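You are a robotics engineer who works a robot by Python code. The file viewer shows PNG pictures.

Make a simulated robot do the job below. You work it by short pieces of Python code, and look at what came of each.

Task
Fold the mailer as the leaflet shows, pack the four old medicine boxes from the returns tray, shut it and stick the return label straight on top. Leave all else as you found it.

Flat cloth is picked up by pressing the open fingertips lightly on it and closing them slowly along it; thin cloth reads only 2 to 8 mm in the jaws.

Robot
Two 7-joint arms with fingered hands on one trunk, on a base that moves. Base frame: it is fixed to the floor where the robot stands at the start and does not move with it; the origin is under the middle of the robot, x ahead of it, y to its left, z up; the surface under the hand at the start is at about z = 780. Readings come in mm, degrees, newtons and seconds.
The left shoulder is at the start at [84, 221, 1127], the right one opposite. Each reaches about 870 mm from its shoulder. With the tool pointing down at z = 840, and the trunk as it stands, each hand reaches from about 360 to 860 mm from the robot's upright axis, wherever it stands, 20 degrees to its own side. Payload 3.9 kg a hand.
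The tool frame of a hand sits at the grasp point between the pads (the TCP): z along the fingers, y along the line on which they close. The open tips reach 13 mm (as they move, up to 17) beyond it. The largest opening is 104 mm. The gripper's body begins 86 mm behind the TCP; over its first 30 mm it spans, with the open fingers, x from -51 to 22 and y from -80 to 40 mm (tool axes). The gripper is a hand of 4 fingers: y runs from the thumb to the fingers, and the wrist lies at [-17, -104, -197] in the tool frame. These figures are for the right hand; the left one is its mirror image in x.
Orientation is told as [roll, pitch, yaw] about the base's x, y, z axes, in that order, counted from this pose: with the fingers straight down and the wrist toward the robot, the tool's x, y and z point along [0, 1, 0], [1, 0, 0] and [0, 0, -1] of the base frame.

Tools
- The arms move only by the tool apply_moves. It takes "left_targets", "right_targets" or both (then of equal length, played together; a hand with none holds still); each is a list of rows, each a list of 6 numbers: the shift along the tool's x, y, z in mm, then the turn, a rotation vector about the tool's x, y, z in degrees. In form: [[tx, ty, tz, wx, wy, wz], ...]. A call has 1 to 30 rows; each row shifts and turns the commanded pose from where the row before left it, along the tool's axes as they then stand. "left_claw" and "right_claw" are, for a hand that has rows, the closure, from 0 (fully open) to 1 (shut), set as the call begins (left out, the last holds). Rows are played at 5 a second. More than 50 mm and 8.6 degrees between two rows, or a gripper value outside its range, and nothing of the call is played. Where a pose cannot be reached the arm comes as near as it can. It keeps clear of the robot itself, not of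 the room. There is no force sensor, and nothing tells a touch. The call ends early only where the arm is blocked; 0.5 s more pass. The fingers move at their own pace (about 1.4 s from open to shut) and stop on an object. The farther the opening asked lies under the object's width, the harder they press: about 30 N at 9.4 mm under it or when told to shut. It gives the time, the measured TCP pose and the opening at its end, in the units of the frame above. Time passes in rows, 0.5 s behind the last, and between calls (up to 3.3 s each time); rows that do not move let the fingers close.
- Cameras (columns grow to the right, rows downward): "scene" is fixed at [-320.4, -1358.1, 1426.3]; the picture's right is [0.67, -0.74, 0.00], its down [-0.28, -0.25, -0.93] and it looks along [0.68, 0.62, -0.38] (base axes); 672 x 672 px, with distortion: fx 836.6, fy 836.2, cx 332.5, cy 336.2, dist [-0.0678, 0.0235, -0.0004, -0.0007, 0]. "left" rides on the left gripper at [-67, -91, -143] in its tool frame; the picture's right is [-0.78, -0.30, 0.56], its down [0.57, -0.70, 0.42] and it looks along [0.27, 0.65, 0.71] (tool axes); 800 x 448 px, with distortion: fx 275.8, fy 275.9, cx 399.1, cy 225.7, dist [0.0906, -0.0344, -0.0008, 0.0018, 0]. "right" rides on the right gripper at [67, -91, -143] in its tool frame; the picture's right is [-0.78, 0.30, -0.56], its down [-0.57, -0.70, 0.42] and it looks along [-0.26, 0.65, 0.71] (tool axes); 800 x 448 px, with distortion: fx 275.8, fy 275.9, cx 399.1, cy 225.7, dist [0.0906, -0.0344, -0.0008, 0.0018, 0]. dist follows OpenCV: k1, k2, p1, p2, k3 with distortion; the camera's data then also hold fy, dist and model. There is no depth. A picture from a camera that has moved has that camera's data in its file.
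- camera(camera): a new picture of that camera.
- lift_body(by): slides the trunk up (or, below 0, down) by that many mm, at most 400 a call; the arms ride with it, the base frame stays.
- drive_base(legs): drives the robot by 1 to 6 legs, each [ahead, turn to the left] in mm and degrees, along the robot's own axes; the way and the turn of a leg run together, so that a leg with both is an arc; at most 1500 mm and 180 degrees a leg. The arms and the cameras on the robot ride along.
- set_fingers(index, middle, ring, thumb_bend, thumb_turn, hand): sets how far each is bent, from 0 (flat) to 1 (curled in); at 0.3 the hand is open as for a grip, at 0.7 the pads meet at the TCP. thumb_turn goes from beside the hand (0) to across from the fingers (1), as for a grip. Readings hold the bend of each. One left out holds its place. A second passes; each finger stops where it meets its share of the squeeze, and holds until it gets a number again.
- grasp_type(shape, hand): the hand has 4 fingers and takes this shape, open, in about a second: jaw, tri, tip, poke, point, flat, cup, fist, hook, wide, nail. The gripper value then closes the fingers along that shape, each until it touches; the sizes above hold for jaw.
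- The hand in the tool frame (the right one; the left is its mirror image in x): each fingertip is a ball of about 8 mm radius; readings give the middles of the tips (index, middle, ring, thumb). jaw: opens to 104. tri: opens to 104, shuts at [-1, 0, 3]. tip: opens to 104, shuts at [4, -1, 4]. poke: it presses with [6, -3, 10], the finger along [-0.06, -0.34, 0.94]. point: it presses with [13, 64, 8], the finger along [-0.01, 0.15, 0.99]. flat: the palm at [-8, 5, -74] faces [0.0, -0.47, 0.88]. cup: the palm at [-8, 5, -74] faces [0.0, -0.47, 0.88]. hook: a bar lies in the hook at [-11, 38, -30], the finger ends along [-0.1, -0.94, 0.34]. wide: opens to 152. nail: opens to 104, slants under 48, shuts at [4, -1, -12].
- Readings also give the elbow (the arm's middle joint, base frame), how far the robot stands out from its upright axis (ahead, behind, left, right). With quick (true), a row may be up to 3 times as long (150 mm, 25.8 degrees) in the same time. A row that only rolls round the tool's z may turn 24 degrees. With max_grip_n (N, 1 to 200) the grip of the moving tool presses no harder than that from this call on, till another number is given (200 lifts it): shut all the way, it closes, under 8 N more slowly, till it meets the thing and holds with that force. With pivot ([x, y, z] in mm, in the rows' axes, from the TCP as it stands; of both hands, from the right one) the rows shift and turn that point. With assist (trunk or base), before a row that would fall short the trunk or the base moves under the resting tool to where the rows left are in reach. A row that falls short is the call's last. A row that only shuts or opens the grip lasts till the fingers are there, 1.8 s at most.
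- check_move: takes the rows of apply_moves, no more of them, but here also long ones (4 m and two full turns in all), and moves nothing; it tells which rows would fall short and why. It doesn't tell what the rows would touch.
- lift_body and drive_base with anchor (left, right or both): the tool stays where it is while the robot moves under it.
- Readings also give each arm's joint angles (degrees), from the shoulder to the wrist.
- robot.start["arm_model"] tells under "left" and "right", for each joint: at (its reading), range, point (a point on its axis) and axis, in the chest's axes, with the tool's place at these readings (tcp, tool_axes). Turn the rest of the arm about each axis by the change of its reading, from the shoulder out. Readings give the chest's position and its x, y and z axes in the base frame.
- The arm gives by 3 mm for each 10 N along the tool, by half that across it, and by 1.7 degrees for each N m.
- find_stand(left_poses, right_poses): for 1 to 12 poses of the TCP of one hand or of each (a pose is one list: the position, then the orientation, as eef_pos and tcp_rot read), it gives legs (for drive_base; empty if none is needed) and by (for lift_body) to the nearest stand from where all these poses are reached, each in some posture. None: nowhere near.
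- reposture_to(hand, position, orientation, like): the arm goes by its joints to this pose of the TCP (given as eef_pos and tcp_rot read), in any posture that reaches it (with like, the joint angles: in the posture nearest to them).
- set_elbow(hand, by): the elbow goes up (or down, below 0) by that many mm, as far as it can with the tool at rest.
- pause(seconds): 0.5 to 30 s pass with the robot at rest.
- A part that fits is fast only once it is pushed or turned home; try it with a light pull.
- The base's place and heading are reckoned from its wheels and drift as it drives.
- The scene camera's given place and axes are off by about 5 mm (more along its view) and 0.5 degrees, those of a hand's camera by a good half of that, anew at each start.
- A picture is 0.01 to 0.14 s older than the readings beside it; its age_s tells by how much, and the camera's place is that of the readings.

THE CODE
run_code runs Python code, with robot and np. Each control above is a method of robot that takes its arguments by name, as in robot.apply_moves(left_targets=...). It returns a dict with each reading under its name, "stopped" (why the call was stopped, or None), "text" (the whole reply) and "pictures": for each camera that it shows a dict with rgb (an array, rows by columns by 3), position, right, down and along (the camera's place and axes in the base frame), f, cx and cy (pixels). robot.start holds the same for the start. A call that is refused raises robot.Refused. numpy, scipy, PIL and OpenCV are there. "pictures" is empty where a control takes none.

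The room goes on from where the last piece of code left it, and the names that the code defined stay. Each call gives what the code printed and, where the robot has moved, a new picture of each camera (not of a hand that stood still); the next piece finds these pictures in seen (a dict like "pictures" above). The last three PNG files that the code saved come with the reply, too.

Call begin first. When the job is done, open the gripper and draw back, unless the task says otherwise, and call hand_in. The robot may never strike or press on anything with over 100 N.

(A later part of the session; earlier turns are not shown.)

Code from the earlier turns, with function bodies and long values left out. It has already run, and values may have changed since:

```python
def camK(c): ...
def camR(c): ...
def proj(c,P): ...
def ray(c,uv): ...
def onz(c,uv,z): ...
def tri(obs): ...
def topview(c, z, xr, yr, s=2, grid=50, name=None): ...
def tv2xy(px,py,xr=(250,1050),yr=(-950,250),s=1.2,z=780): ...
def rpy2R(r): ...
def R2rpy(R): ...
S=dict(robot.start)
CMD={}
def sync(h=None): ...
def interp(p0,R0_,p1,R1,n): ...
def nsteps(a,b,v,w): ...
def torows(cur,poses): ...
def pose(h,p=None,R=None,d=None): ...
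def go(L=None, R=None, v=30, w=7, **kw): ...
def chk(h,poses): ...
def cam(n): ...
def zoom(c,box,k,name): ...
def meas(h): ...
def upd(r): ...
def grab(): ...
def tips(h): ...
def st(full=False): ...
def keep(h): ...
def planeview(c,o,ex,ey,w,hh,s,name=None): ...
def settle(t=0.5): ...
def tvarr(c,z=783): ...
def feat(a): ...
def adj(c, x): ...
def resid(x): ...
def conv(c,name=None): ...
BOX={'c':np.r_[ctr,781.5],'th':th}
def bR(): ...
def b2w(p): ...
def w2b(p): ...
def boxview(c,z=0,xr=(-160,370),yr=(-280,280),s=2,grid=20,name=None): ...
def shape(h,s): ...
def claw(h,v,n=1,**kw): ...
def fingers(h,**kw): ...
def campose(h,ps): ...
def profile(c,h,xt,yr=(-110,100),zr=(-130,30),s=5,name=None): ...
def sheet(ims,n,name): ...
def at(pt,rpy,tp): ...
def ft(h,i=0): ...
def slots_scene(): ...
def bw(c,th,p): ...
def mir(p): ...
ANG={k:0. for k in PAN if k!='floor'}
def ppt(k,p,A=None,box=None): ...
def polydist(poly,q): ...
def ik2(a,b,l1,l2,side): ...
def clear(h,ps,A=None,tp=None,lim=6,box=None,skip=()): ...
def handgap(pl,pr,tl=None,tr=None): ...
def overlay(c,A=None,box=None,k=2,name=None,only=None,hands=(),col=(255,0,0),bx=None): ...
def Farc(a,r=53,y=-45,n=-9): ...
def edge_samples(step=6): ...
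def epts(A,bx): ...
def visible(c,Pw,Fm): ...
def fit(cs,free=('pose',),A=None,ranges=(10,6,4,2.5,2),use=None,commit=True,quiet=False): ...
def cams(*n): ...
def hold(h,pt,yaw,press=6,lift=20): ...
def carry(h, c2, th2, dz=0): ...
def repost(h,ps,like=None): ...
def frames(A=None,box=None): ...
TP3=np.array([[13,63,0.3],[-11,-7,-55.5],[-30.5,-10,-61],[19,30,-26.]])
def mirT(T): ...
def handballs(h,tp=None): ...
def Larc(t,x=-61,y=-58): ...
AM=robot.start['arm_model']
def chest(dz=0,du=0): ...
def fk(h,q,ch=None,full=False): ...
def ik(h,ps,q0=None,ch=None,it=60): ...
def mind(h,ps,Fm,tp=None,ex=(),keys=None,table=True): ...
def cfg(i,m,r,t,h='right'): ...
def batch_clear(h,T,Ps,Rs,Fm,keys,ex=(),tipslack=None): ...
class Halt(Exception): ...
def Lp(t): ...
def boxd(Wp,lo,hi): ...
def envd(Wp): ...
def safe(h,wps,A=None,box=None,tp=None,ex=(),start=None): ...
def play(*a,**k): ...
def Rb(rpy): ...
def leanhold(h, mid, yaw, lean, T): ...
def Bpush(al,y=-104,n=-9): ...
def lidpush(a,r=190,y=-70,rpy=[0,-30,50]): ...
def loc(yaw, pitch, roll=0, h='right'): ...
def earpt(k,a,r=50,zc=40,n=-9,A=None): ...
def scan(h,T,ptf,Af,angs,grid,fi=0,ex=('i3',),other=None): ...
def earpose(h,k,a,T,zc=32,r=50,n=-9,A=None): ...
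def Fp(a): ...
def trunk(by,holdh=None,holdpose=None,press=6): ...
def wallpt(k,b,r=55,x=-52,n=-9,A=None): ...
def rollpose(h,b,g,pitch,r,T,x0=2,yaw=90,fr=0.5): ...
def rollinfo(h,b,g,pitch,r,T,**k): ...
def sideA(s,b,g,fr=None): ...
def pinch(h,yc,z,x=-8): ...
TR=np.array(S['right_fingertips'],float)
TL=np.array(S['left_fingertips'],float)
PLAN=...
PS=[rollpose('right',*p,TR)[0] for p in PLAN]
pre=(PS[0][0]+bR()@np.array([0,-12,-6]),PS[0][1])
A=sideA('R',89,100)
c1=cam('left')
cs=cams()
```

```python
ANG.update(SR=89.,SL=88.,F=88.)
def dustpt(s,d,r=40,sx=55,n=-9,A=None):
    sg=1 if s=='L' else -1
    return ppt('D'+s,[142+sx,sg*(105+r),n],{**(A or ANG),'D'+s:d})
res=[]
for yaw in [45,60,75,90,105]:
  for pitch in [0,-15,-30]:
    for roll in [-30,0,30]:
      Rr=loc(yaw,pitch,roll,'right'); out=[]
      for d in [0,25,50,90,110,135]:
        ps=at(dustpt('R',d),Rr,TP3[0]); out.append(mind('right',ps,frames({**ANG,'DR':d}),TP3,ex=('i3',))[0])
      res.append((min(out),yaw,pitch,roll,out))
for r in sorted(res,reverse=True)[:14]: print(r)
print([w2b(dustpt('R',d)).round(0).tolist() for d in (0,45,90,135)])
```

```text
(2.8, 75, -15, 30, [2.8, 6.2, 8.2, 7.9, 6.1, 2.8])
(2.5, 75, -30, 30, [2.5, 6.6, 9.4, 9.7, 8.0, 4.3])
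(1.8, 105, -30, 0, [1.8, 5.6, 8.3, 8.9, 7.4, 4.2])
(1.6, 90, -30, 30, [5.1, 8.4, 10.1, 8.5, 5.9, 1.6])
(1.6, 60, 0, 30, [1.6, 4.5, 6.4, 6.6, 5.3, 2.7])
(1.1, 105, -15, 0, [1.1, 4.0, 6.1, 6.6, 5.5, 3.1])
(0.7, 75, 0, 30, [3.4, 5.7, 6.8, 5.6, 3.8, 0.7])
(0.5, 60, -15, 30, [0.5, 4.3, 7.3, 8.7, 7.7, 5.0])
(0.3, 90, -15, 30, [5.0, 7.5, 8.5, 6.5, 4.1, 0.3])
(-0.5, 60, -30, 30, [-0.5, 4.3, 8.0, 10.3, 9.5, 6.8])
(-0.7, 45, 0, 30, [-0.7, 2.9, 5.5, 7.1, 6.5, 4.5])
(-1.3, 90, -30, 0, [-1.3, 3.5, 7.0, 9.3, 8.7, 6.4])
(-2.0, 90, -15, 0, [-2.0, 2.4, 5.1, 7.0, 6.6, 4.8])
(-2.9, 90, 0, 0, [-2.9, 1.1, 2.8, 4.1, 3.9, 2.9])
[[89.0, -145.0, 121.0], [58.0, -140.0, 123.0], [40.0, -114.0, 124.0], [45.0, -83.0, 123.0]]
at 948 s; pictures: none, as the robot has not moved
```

```python
go(R=(b2w([20,-215,135]),loc(90,-22,15,'right')),v=25)
shape('right','point'); settle(0.8)
TR=np.array(S['right_fingertips'],float); print(TR)
def dustpose(h,d,T,r=40,sx=55,n=-9,A=None):
    s='L' if h=='left' else 'R'
    return at(dustpt(s,d,r,sx,n,A),loc(np.interp(d,[0,135],[92,68]),-25,22,h),T[0])
p0=dustpose('right',0,TR,n=-20); pa=(p0[0]+bR()@np.array([0,-45,0]),p0[1]); pb=(pa[0]+bR()@np.array([-60,-10,0]),p0[1])
path=[dustpose('right',d,TR) for d in range(0,136,15)]
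print(safe('right',[pb,pa,p0],tp=TR),[handgap(CMD['left'],p,TL,TR)[0] for p in path]); print(chk('right',[pb,pa,p0]+path))
go(R=[pb,pa,p0],v=20); go(R=path[:5],v=6); settle(0.5); st()
cs=cams()
for d0 in (30,50):
  for l0 in (0,10,20): a,b=fit(cs,('pose','lid','DR','DL'),A={**ANG,'DR':d0,'lid':l0},commit=False)
zoom(cs[0],(140,200,400,470),4,'a.png')
```

```text
[[ 13.   62.7  -0.3]
 [-11.5  -7.5 -55.9]
 [-30.1 -10.1 -60.2]
 [ 19.   30.8 -27.5]]
((11.2, 'DR', 'i3', 2), (173.0, 'leaf', 'wrist', 2)) [150.7, 148.1, 143.8, 138.0, 130.4, 121.9, 113.3, 104.9, 96.5, 89.2]
right hand would fall short: row 2, 3 (row 2: joint 6 at its end (1 is at the shoulder); short by 21.0 mm and 0.0 degrees; another posture of the arm reaches the last pose; with assist the robot looks for a place from which the rows are in reach)
right fingertips at the last pose, as now bent (base frame): [[471.0, -465.0, 904.0], [433.0, -549.0, 913.0], [444.0, -565.0, 910.0], [441.0, -494.0, 915.0]]
Traceback (most recent call last):
  File "code114", line 10, in <module>
    go(R=[pb,pa,p0],v=20); go(R=path[:5],v=6); settle(0.5); st()
    ~~^^^^^^^^^^^^^^^^^^^
  File "code4", line 64, in go
    return play(T.get('left'),T.get('right'),**kw)
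  File "code49", line 21, in play
    r=_play(*a,**k)
  File "code48", line 13, in play
    if 'fall short' in tx or 'in reach' not in tx: raise Halt('not played (chunk %d): '%i+tx[:500])
                                                   ^^^^^^^^^^^^^^^^^^^^^^^^^^^^^^^^^^^^^^^^^^^^^^^^
Halt: not played (chunk 0): right hand would fall short: row 7, 8 (row 7: joint 6 at its end (1 is at the shoulder); short by 6.0 mm and 0.0 degrees; the last pose is in reach with the trunk moved by -50.0 mm; with assist the robot looks for a place from which the rows are in reach)
right fingertips at the last pose, as now bent (base frame): [[487.0, -545.0, 901.0], [487.0, -638.0, 910.0], [503.0, -648.0, 907.0], [472.0, -584.0, 912.0]]
at 952 s; pictures: scene, right
```

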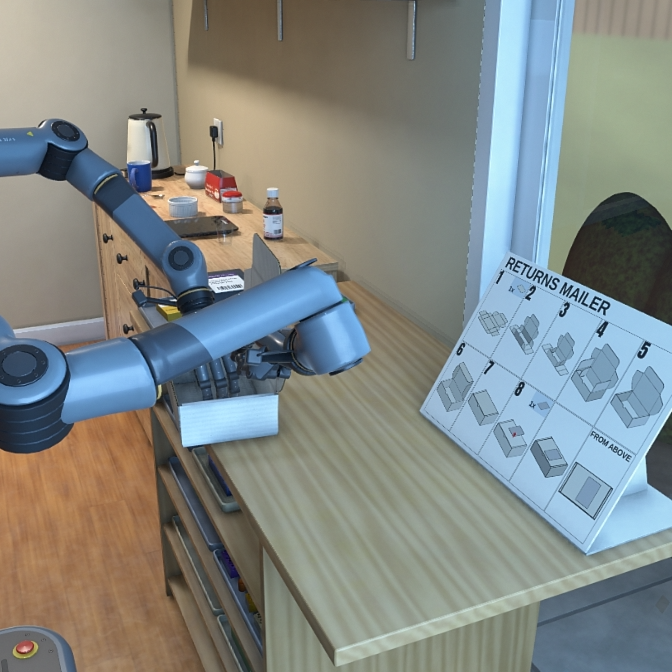

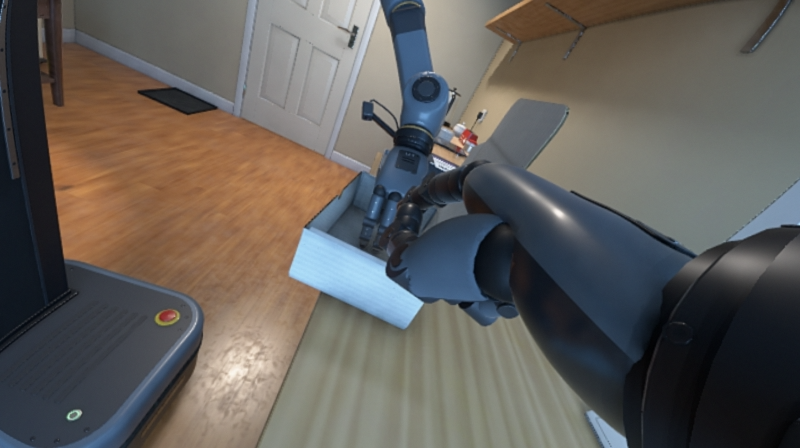

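```python
print(AM['right']['range']); st(True)
res=[]
for yaw in [45,55,65,75,85]:
  for pitch in [10,0,-15,-30]:
    for roll in [0,15,30]:
      Rr=loc(yaw,pitch,roll,'right'); out=[]; q6=[]
      for d in [0,25,90,135]:
        ps=at(dustpt('R',d,r=44,sx=60),Rr,TR[0]); out.append(mind('right',ps,frames({**ANG,'DR':d}),TR,ex=('i3',))[0])
      ps=at(dustpt('R',0,r=70,sx=60,n=-20),Rr,TR[0]); q,e=ik('right',ps)
      res.append((min(out),yaw,pitch,roll,out,round(q[5]),round(q[3]),round(e,1)))
for r in sorted([r for r in res if r[-1]<1 and abs(r[-3])<84],reverse=True)[:12]: print(r)
```

```text
[[-66.0, 170.0], [-23.0, 147.0], [-147.0, 147.0], [2.0, 144.0], [-164.0, 164.0], [-115.0, 115.0], [-172.0, 172.0]]
left [ 577.2 -104.2  795.6] [  5.9  -1.1 -89.7] err [-1.  -0.1  5.8] [ 0.6 -0.2  0.1] w 62.5 jaw [0.46, 0.46, 0.46, 0.46, 1.0]
   joints [78.6, 49.4, -106.3, 88.4, -43.6, 25.2, 104.5] elbow [ 403.5  250.4 1156.5] 
   tips [[567.9, -143.7, 791.4], [588.5, -142.1, 793.9], [610.2, -143.1, 799.9], [577.7, -64.3, 791.4]]
right [ 577.8 -359.9  916.9] [ 15.1 -22.1  83.8] err [-1.7  2.2  0.4] [ 0.1  0.1 -0.1] w 0.0 point [0.29, 1.0, 1.0, 1.0, 0.87]
   joints [27.5, 62.9, -18.4, 88.6, 126.8, -86.8, -61.9] elbow [ 277.2 -576.4 1058.9] 
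   tips [[571.6, -302.2, 943.9], [600.5, -388.6, 961.3], [619.3, -392.8, 959.7], [568.5, -342.1, 957.7]]
t 951.5 base [16.0, -131.4, -23.0] chest [  67.9 -113.5 1163. ] stopped None
(1.9, 65, -15, 30, [1.9, 5.0, 7.1, 2.9], -83, 70, 0.1)
(1.8, 55, 0, 30, [1.9, 4.3, 5.5, 1.8], -75, 85, 0.1)
(1.1, 45, 10, 30, [2.0, 4.0, 4.7, 1.1], -72, 93, 0.1)
(0.8, 75, 0, 15, [1.0, 2.6, 3.3, 0.8], -83, 80, 0.0)
(0.7, 45, 0, 30, [0.7, 3.4, 6.0, 2.9], -64, 95, 0.0)
(0.5, 55, -15, 30, [0.5, 3.9, 7.5, 4.2], -70, 83, 0.5)
(0.4, 75, -15, 15, [0.4, 3.2, 6.0, 3.2], -80, 76, 0.1)
(0.3, 65, 0, 15, [0.3, 2.1, 3.7, 1.6], -74, 90, 0.0)
(0.3, 55, 10, 15, [0.6, 1.8, 2.2, 0.3], -73, 97, 0.0)
(0.0, 55, 10, 30, [2.9, 4.6, 4.0, 0.0], -81, 84, 0.0)
(-0.2, 75, -30, 15, [-0.2, 3.7, 8.3, 5.2], -82, 67, 0.5)
(-0.3, 65, 10, 15, [1.1, 2.1, 1.8, -0.3], -80, 90, 0.4)
at 952 s; pictures: none, as the robot has not moved
```

```python
def dustpose(h,d,T,r=44,sx=60,n=-9,A=None):
    s='L' if h=='left' else 'R'
    return at(dustpt(s,d,r,sx,n,A),loc(52,-8,30,h),T[0])
p0=dustpose('right',0,TR,n=-16); pa=(p0[0]+bR()@np.array([0,-38,0]),p0[1]); pb=(pa[0]+bR()@np.array([-50,-10,0]),p0[1])
path=[dustpose('right',d,TR) for d in range(0,136,15)]
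print(safe('right',[pb,pa,p0],tp=TR),[handgap(CMD['left'],p,TL,TR)[0] for p in path]); print(chk('right',[pb,pa,p0]+path))
go(R=[pb,pa,p0],v=20); go(R=path[:5],v=6); settle(0.5); st()
cs=cams()
for d0 in (30,50):
  for l0 in (0,10,20): a,b=fit(cs,('pose','lid','DR','DL'),A={**ANG,'DR':d0,'lid':l0},commit=False)
zoom(cs[0],(140,200,400,470),4,'a.png')
```

```text
((7.2, 'DR', 'i3', 2), (237.7, 'leaf', 'palm', 2)) [156.3, 153.4, 148.7, 142.3, 133.9, 124.8, 115.3, 106.1, 97.2, 89.2]
every row is in reach
right fingertips at the last pose, as now bent (base frame): [[470.0, -461.0, 909.0], [419.0, -534.0, 936.0], [424.0, -552.0, 930.0], [440.0, -482.0, 931.0]]
left [ 577.8 -102.9  795.5] [  5.9  -1.3 -89.6] err [-0.4  1.2  5.7] [ 0.4 -0.2  0.2] w 62.0 jaw [0.46, 0.46, 0.46, 0.46, 0.99]
right [ 581.1 -337.2  895.1] [30.1 -8.  45.6] err [ 1.5 -0.4  0.6] [ 0.1  0.1 -0.3] w 95.8 point [0.3, 1.0, 1.0, 0.99, 0.88]
t 957.3 base [16.0, -131.4, -23.0] chest [  68.1 -115.4 1161.9] stopped None
fit [ 577.  -141.9  781.5] -9.25 {'lid': np.float64(-4.1), 'DR': np.float64(8.8), 'DL': np.float64(18.6)} n 288 {'lid': 0, 'DR': 4, 'DL': 26} med 0.46
fit [ 575.8 -142.4  781.5] -9.81 {'lid': np.float64(10.7), 'DR': np.float64(16.9), 'DL': np.float64(2.4)} n 368 {'lid': 5, 'DR': 35, 'DL': 42} med 0.52
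fit [ 577.3 -141.7  781.5] -9.06 {'lid': np.float64(18.6), 'DR': np.float64(21.5), 'DL': np.float64(2.6)} n 309 {'lid': 3, 'DR': 26, 'DL': 27} med 0.56
fit [ 576.9 -142.   781.5] -9.34 {'lid': np.float64(-4.1), 'DR': np.float64(40.0), 'DL': np.float64(18.8)} n 296 {'lid': 0, 'DR': 14, 'DL': 26} med 0.49
fit [ 577.  -141.8  781.5] -9.11 {'lid': np.float64(10.9), 'DR': np.float64(34.3), 'DL': np.float64(0.9)} n 361 {'lid': 6, 'DR': 37, 'DL': 43} med 0.55
fit [ 577.1 -141.8  781.5] -9.17 {'lid': np.float64(18.8), 'DR': np.float64(31.0), 'DL': np.float64(2.4)} n 318 {'lid': 3, 'DR': 36, 'DL': 28} med 0.57
at 957 s; pictures: scene, right, a.png
```

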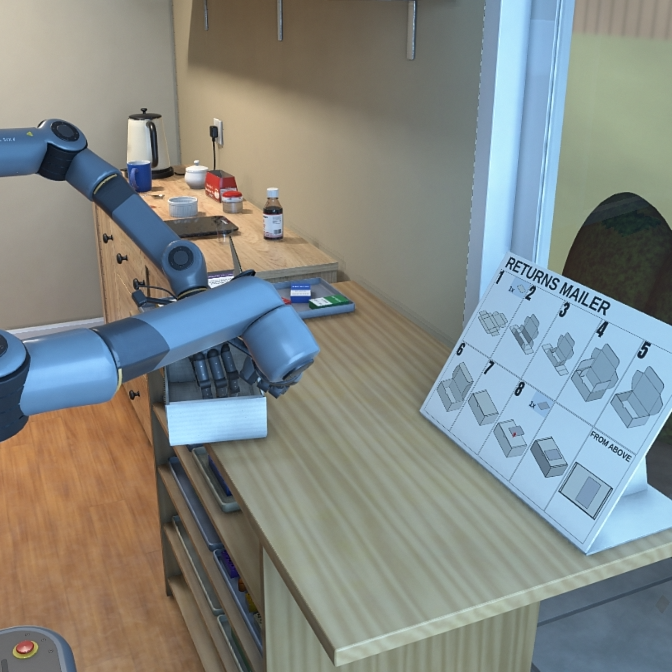

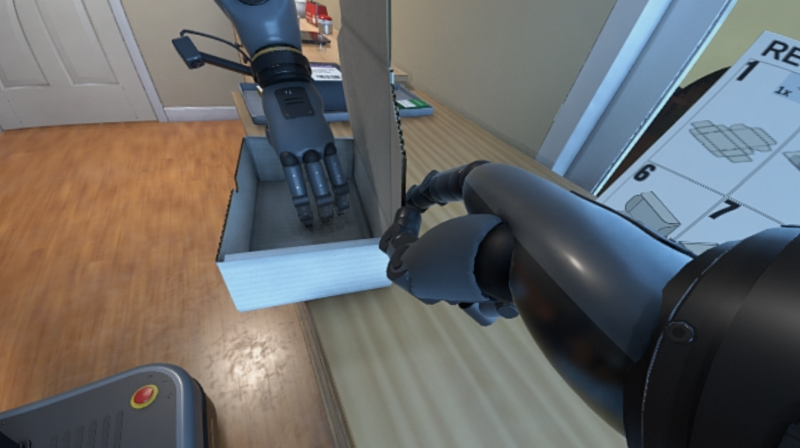

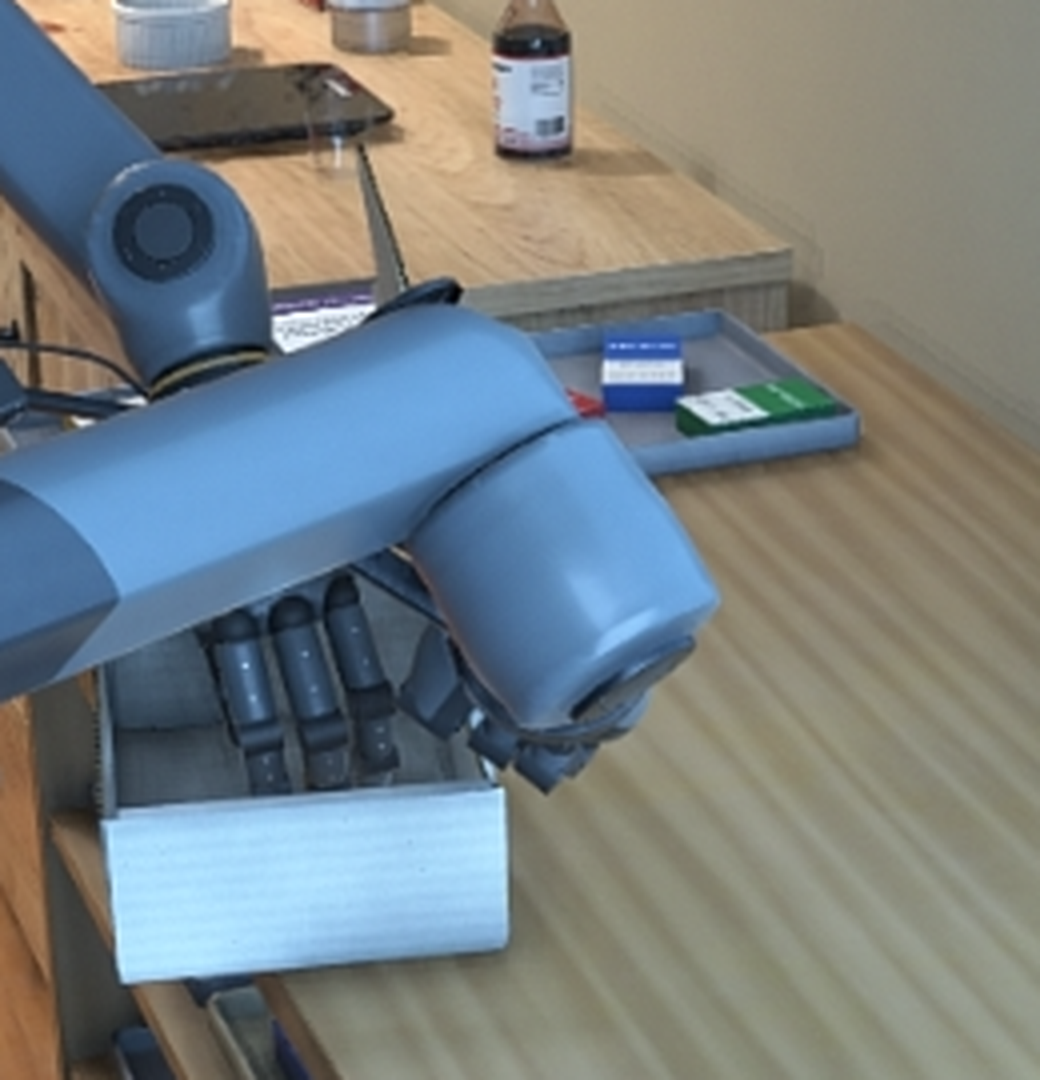

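```python
BOX['c']=np.array([577,-142,781.5]); BOX['th']=-9.2
a,b=fit(cs,('pose','lid','DR','DL','T'),A={**ANG,'DR':30,'lid':14},commit=False)
overlay(cs[2],A=a,bx=b,box=(150,0,600,330),k=3.5,name='a.png'); overlay(cs[1],A=a,bx=b,k=2,name='b.png')
print(w2b(tips('right')[0]),w2b(tips('left')))
```

```text
fit [ 573.8 -142.2  781.5] -11.19 {'lid': np.float64(10.8), 'DR': np.float64(26.1), 'DL': np.float64(4.6), 'T': np.float64(2.6)} n 411 {'lid': 6, 'DR': 27, 'DL': 40, 'T': 45} med 0.55
[  61.5 -135.5  128.8] [[ -8.6  -1.7  10. ]
 [ 11.8   3.2  12.4]
 [ 33.4   5.8  18.5]
 [-12.5  79.3  10.5]]
at 957 s; pictures: a.png, b.png
```

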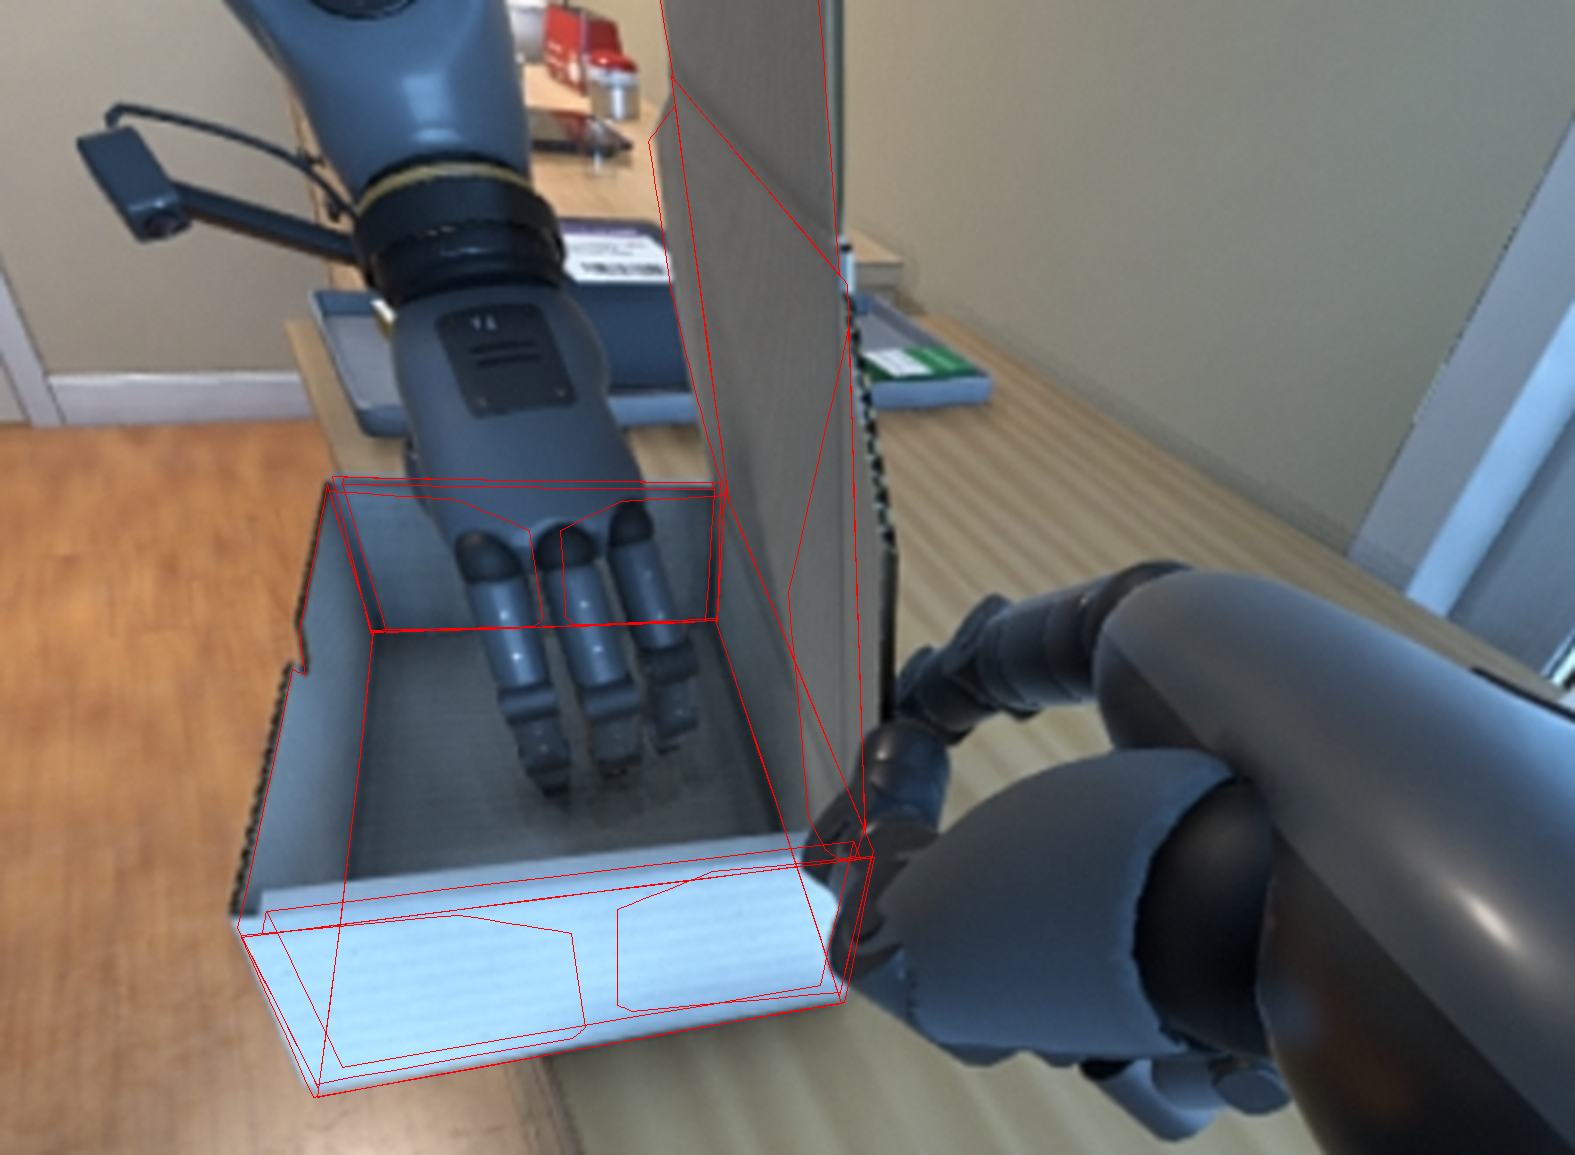

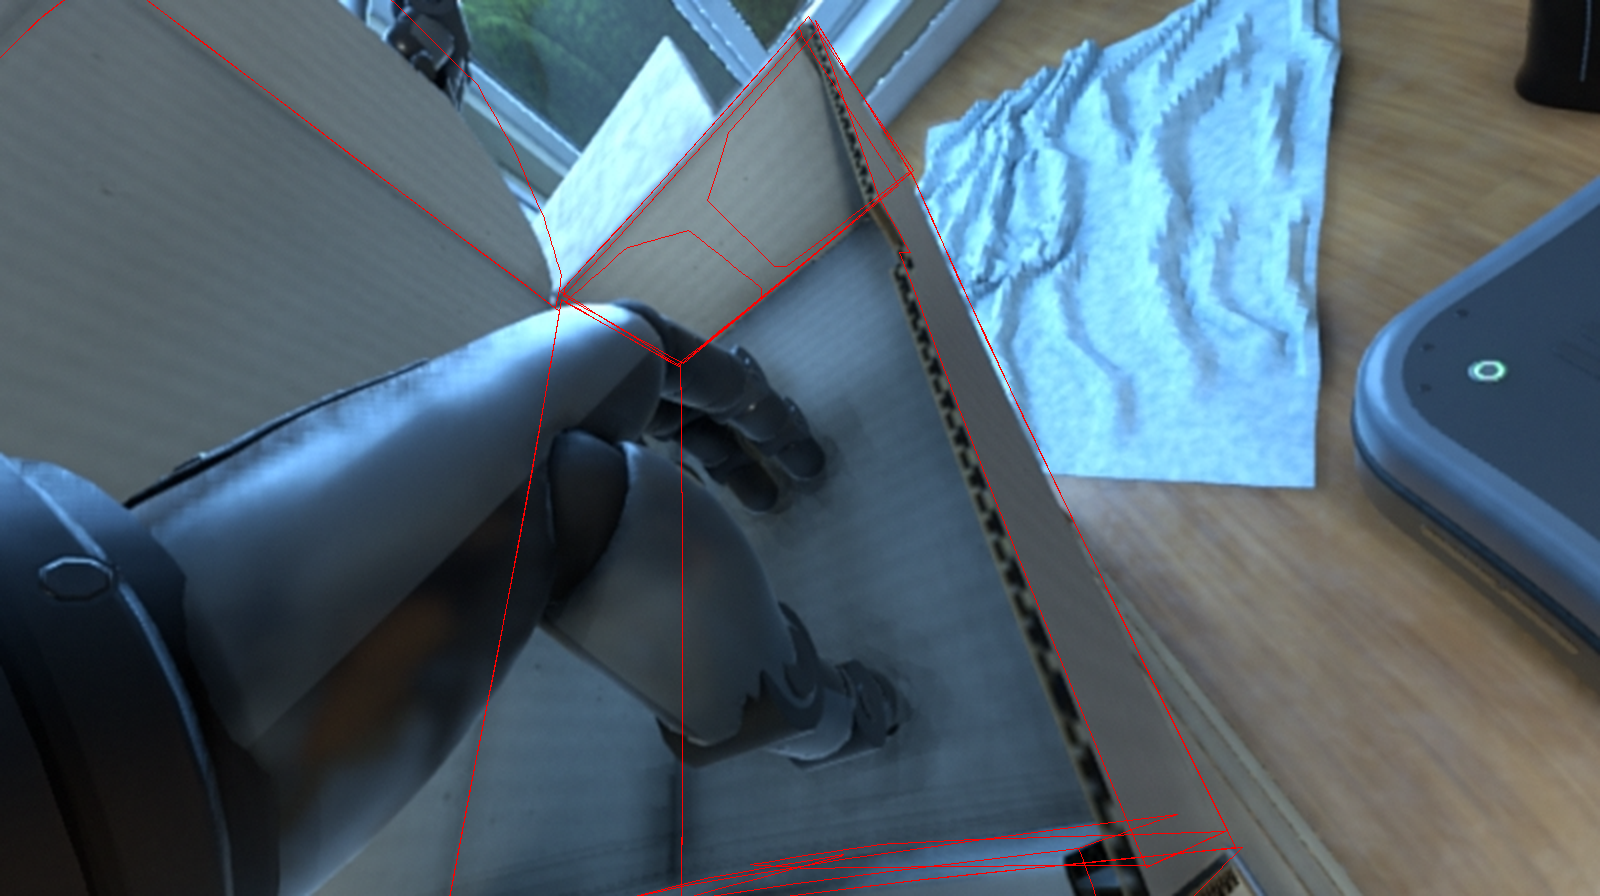

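```python
BOX.update(b)
go(R=path[:4][::-1]+[p0],v=8); go(R=(pa[0]+[10,-25,0],pa[1]),v=15); settle(0.5)
cs=cams(); fit(cs,('pose','lid','DR','DL','T'),A={**ANG,'DR':0,'lid':0})
go(L=pose('left',d=[0,0,20]),v=7); go(L=pose('left',d=[0,0,75]),v=20)
claw('left',0.6,n=3)
l1=pinch('left',112,105,x=-12); l2=pinch('left',112,40,x=-12)
print(safe('left',[l1,l2],tp=np.array(S['left_fingertips'],float)))
go(L=[l1,l2],v=20); claw('left',1.0,n=4,max_grip_n=20); settle(0.5)
print(w2b(tips('left')).round(1).tolist())
go(R=(np.array([520,-430,930.]),rpy2R([15,-15,45])),v=25)
pc=carry('left',(632,-114),1.0,dz=0.5)
go(L=pc,v=7,w=2); settle(0.5); st()
BOX['c']=np.array([632,-114,781.5]); BOX['th']=0.
claw('left',0.65,n=4,max_grip_n=200); settle(0.5)
go(L=pose('left',d=[0,0,60]),v=15)
cs=cams(); a,b=fit(cs,('pose','F','lid','DR','DL','T'),ranges=(16,10,6,4,2.5,2))
overlay(cs[0],box=(100,200,510,520),k=3,name='a.png')
```

```text
fit [ 573.4 -142.5  781.5] -11.57 {'lid': np.float64(0.5), 'DR': np.float64(10.0), 'DL': np.float64(11.2), 'T': np.float64(-7.3)} n 352 {'lid': 2, 'DR': 48, 'DL': 39, 'T': 17} med 0.38
((14.4, 'SL', 't3', 1), (154.8, 'disp', 'wrist', 1))
[[-18.6, 105.0, 37.4], [-1.3, 105.4, 38.0], [16.8, 105.8, 41.4], [-12.5, 124.7, 37.8]]
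left [618.   -2.3 824.8] [ -0.1   0.2 -89.4] err [-0.1 -0.1  2.8] [ 0.2  0.1 -0.4] w 0.4 jaw [0.7, 0.7, 0.71, 0.67, 1.0]
right [ 521.9 -429.5  931.1] [ 15.2 -14.9  45. ] err [1.9 0.5 1.1] [0.1 0.2 0.1] w 95.8 point [0.3, 1.0, 1.0, 1.0, 0.88]
t 973.6 base [16.0, -131.4, -23.0] chest [  69.7 -114.9 1165.1] stopped None
fit [ 638.  -111.7  781.5] 4.18 {'F': np.float64(87.7), 'lid': np.float64(5.0), 'DR': np.float64(3.1), 'DL': np.float64(10.5), 'T': np.float64(-3.2)} n 546 {'F': 76, 'lid': 10, 'DR': 67, 'DL': 43, 'T': 109} med 0.51
at 978 s; pictures: scene, right, left, a.png
```

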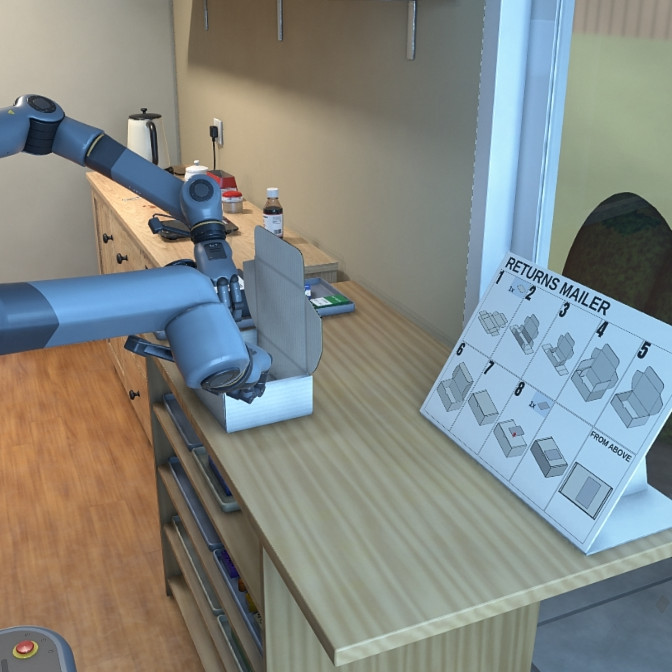

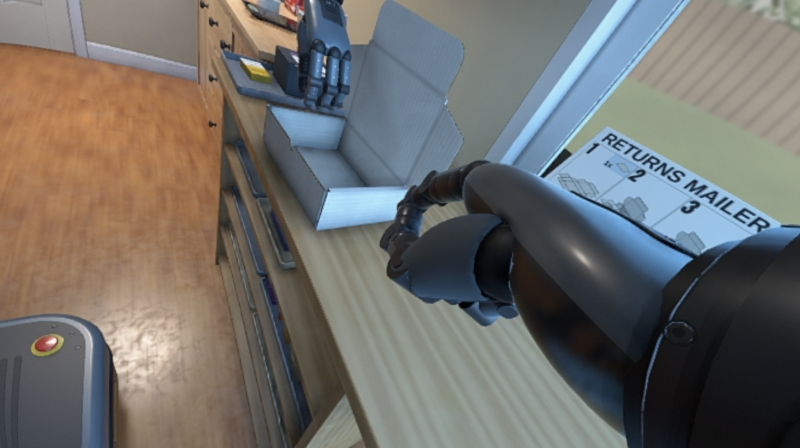

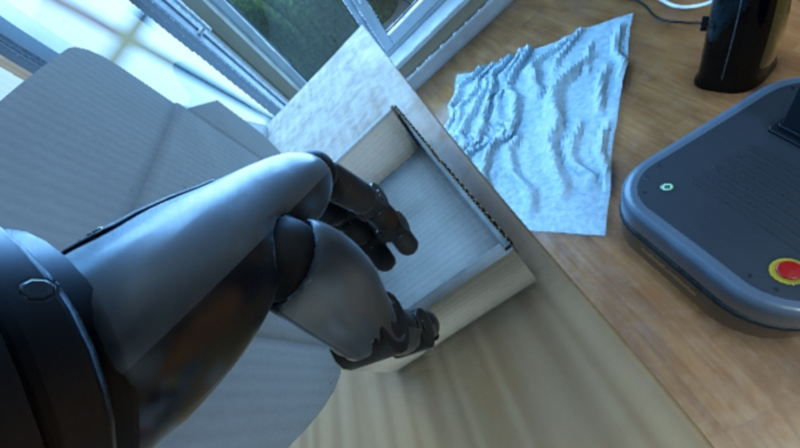

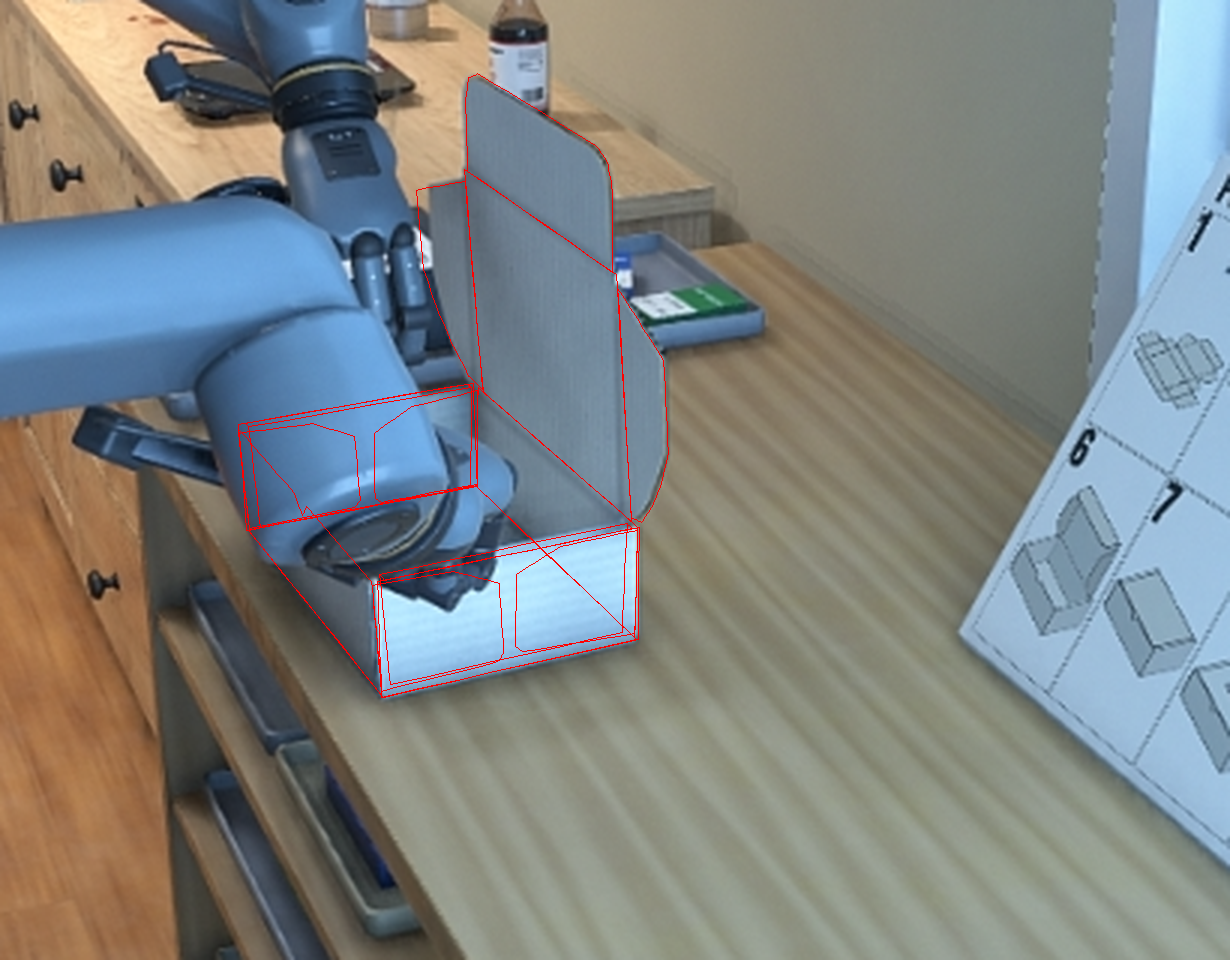

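```python
ANG.update(DL=0.,DR=2.,T=0.,lid=3.5)
fit(cs,('pose','lid'))
claw('left',0.0,n=4); settle(0.5); TL=np.array(S['left_fingertips'],float)
for x in (0,10):
  for lean in (2,5,8):
    hp=leanhold('left',(x,-28),-82,lean,TL)
    print(x,lean,[w2b(hp[0]+hp[1]@TL[i]).round(0).tolist() for i in (0,1,3)],clear('left',hp,{**ANG,'DR':130},tp=TL,lim=30), [handgap(hp,dustpose('right',d,TR),TL,TR)[0] for d in (90,120,135)])
```

```text
fit [ 637.9 -111.4  781.5] 4.06 {'lid': np.float64(4.5)} n 538 {'lid': 8} med 0.57
0 2 [[3.0, -86.0, 9.0], [25.0, -87.0, 9.0], [-3.0, 30.0, 10.0]] {'floor': ('i3', 1.0), 'B': ('r3', 17.4), 'lid': ('palm', 17.9), 'T': ('wrist', 19.0), 'DL': ('wrist', 24.9), 'eFR': ('i3', 20.7), 'eBR': ('m2', 6.5), 'DR': ('r1', 16.7), 'SR': ('m2', 12.8), 'PR': ('m1', 14.4), 'IR': ('m2', 6.6), 'table': ('i3', 2.5)} [48.1, 31.5, 25.3]
0 5 [[3.0, -86.0, 9.0], [26.0, -87.0, 10.0], [-3.0, 30.0, 10.0]] {'floor': ('i3', 1.0), 'B': ('r3', 17.6), 'lid': ('palm', 22.2), 'T': ('wrist', 29.5), 'eFR': ('i3', 20.7), 'eBR': ('m2', 6.5), 'DR': ('palm', 16.1), 'SR': ('m2', 12.9), 'PR': ('m1', 13.6), 'IR': ('m2', 6.6), 'table': ('i3', 2.5)} [48.1, 31.8, 23.1]
0 8 [[3.0, -86.0, 9.0], [26.0, -87.0, 11.0], [-3.0, 30.0, 10.0]] {'floor': ('i3', 1.0), 'B': ('r3', 17.9), 'lid': ('r1', 26.0), 'eFR': ('i3', 20.7), 'eBR': ('m2', 6.4), 'DR': ('palm', 15.2), 'SR': ('m2', 12.9), 'PR': ('m1', 12.9), 'IR': ('m2', 6.6), 'table': ('i3', 2.5)} [48.3, 30.0, 21.5]
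10 2 [[13.0, -86.0, 9.0], [35.0, -87.0, 9.0], [7.0, 30.0, 10.0]] {'floor': ('i3', 1.0), 'B': ('r3', 7.4), 'lid': ('palm', 7.9), 'T': ('wrist', 9.0), 'DL': ('wrist', 15.7), 'eFR': ('i3', 24.7), 'eBR': ('m2', 7.2), 'DR': ('r1', 15.4), 'SR': ('m2', 12.8), 'PR': ('m1', 14.4), 'IR': ('m2', 6.6), 'table': ('i3', 2.5)} [47.4, 30.1, 23.2]
10 5 [[13.0, -86.0, 9.0], [36.0, -87.0, 10.0], [7.0, 30.0, 10.0]] {'floor': ('i3', 1.0), 'B': ('r3', 7.6), 'lid': ('palm', 12.2), 'T': ('wrist', 19.5), 'DL': ('wrist', 25.6), 'eFR': ('i3', 24.8), 'eBR': ('m2', 7.2), 'DR': ('r1', 14.3), 'SR': ('m2', 12.9), 'PR': ('m1', 13.6), 'IR': ('m2', 6.6), 'table': ('i3', 2.5)} [46.8, 29.8, 23.5]
10 8 [[13.0, -86.0, 9.0], [36.0, -87.0, 11.0], [7.0, 30.0, 10.0]] {'floor': ('i3', 1.0), 'B': ('r3', 7.9), 'lid': ('r1', 16.3), 'eFR': ('i3', 24.8), 'eBR': ('m2', 7.1), 'DR': ('r1', 13.5), 'SR': ('m2', 12.9), 'PR': ('m1', 12.9), 'IR': ('m2', 6.6), 'table': ('i3', 2.5)} [46.6, 30.1, 22.5]
at 985 s; pictures: scene, left
```

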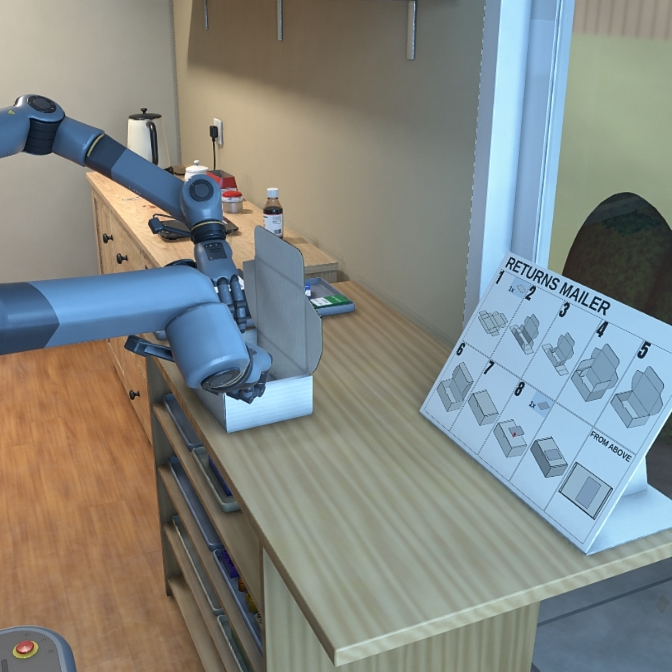

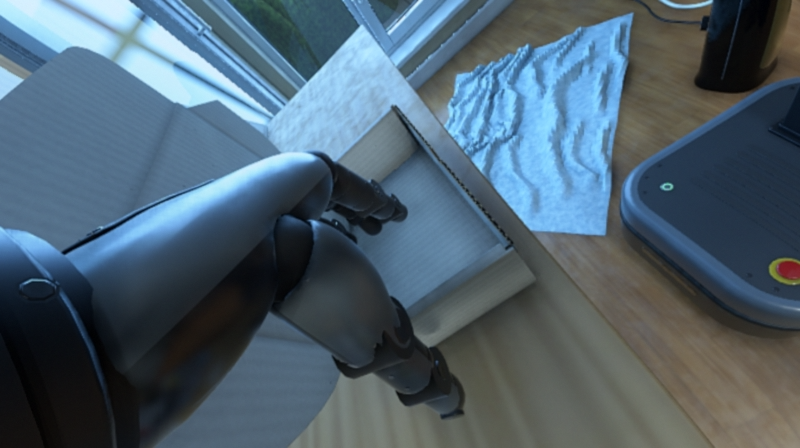

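```python
hp=leanhold('left',(14,-27),-82,4,TL)
ab=(hp[0]+bR()@np.array([-20,8,85]),hp[1]); lo=(hp[0]+bR()@np.array([-8,2,12]),hp[1]); lo2=(hp[0]+[0,0,6],hp[1])
print(safe('left',[ab,lo,lo2],tp=TL),chk('left',[ab,lo,hp]))
go(L=[ab,lo],v=20); go(L=lo2,v=5); go(L=(hp[0]+[0,0,-8],hp[1]),v=5)
cs=cams(); fit(cs,('pose','lid'))
p0=dustpose('right',0,TR,n=-18); pa=(p0[0]+bR()@np.array([0,-38,0]),p0[1]); pb=(pa[0]+bR()@np.array([-50,-10,0]),p0[1])
path=[dustpose('right',d,TR) for d in range(0,136,15)]
print(safe('right',[pb,pa,p0],tp=TR)); print(chk('right',[pb,pa,p0]+path))
go(R=[pb,pa,p0],v=20); go(R=path[:5],v=5); settle(0.5); st()
cs=cams()
for d0 in (20,35,50): a,b=fit(cs,('pose','lid','DR'),A={**ANG,'DR':d0,'lid':10},commit=False)
overlay(cs[2],A=a,bx=b,box=(150,0,600,330),k=3.5,name='a.png')
```

```text
((3.7, 'B', 'r3', 2), (133.9, 'tray', 't3', 0)) every row is in reach
left fingertips at the last pose, as now bent (base frame): [[523.0, -446.0, 792.0], [544.0, -455.0, 793.0], [568.0, -459.0, 798.0], [558.0, -336.0, 794.0]]
fit [ 638.1 -112.5  781.5] 4.01 {'lid': np.float64(5.1)} n 377 {'lid': 6} med 0.59
((10.7, 'DR', 'i3', 2), (157.5, 'leaf', 'palm', 1))
every row is in reach
right fingertips at the last pose, as now bent (base frame): [[544.0, -449.0, 904.0], [507.0, -530.0, 931.0], [515.0, -547.0, 925.0], [518.0, -476.0, 925.0]]
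left [ 658.  -138.2  793.3] [  4.1  -1.4 -77.8] err [-1.9  0.5  7.5] [-0.4 -0.4  0.1] w 93.3 jaw [0.3, 0.3, 0.3, 0.4, 0.98]
right [ 661.8 -300.8  889.4] [30.1 -7.7 55.5] err [-0.1  0.2 -1.3] [-0.2  0.3 -0.5] w 95.8 point [0.3, 1.0, 1.0, 1.0, 0.88]
t 1002.2 base [16.0, -131.3, -23.0] chest [  68.2 -113.5 1162.6] stopped None
fit [ 637.2 -109.4  781.5] 4.9 {'lid': np.float64(8.9), 'DR': np.float64(31.0)} n 285 {'lid': 2, 'DR': 14} med 0.43
fit [ 637.2 -109.4  781.5] 4.9 {'lid': np.float64(8.9), 'DR': np.float64(30.9)} n 285 {'lid': 2, 'DR': 14} med 0.43
fit [ 637.5 -113.   781.5] 4.67 {'lid': np.float64(9.3), 'DR': np.float64(61.1)} n 291 {'lid': 2, 'DR': 32} med 0.64
at 1004 s; pictures: scene, right, left, a.png
```

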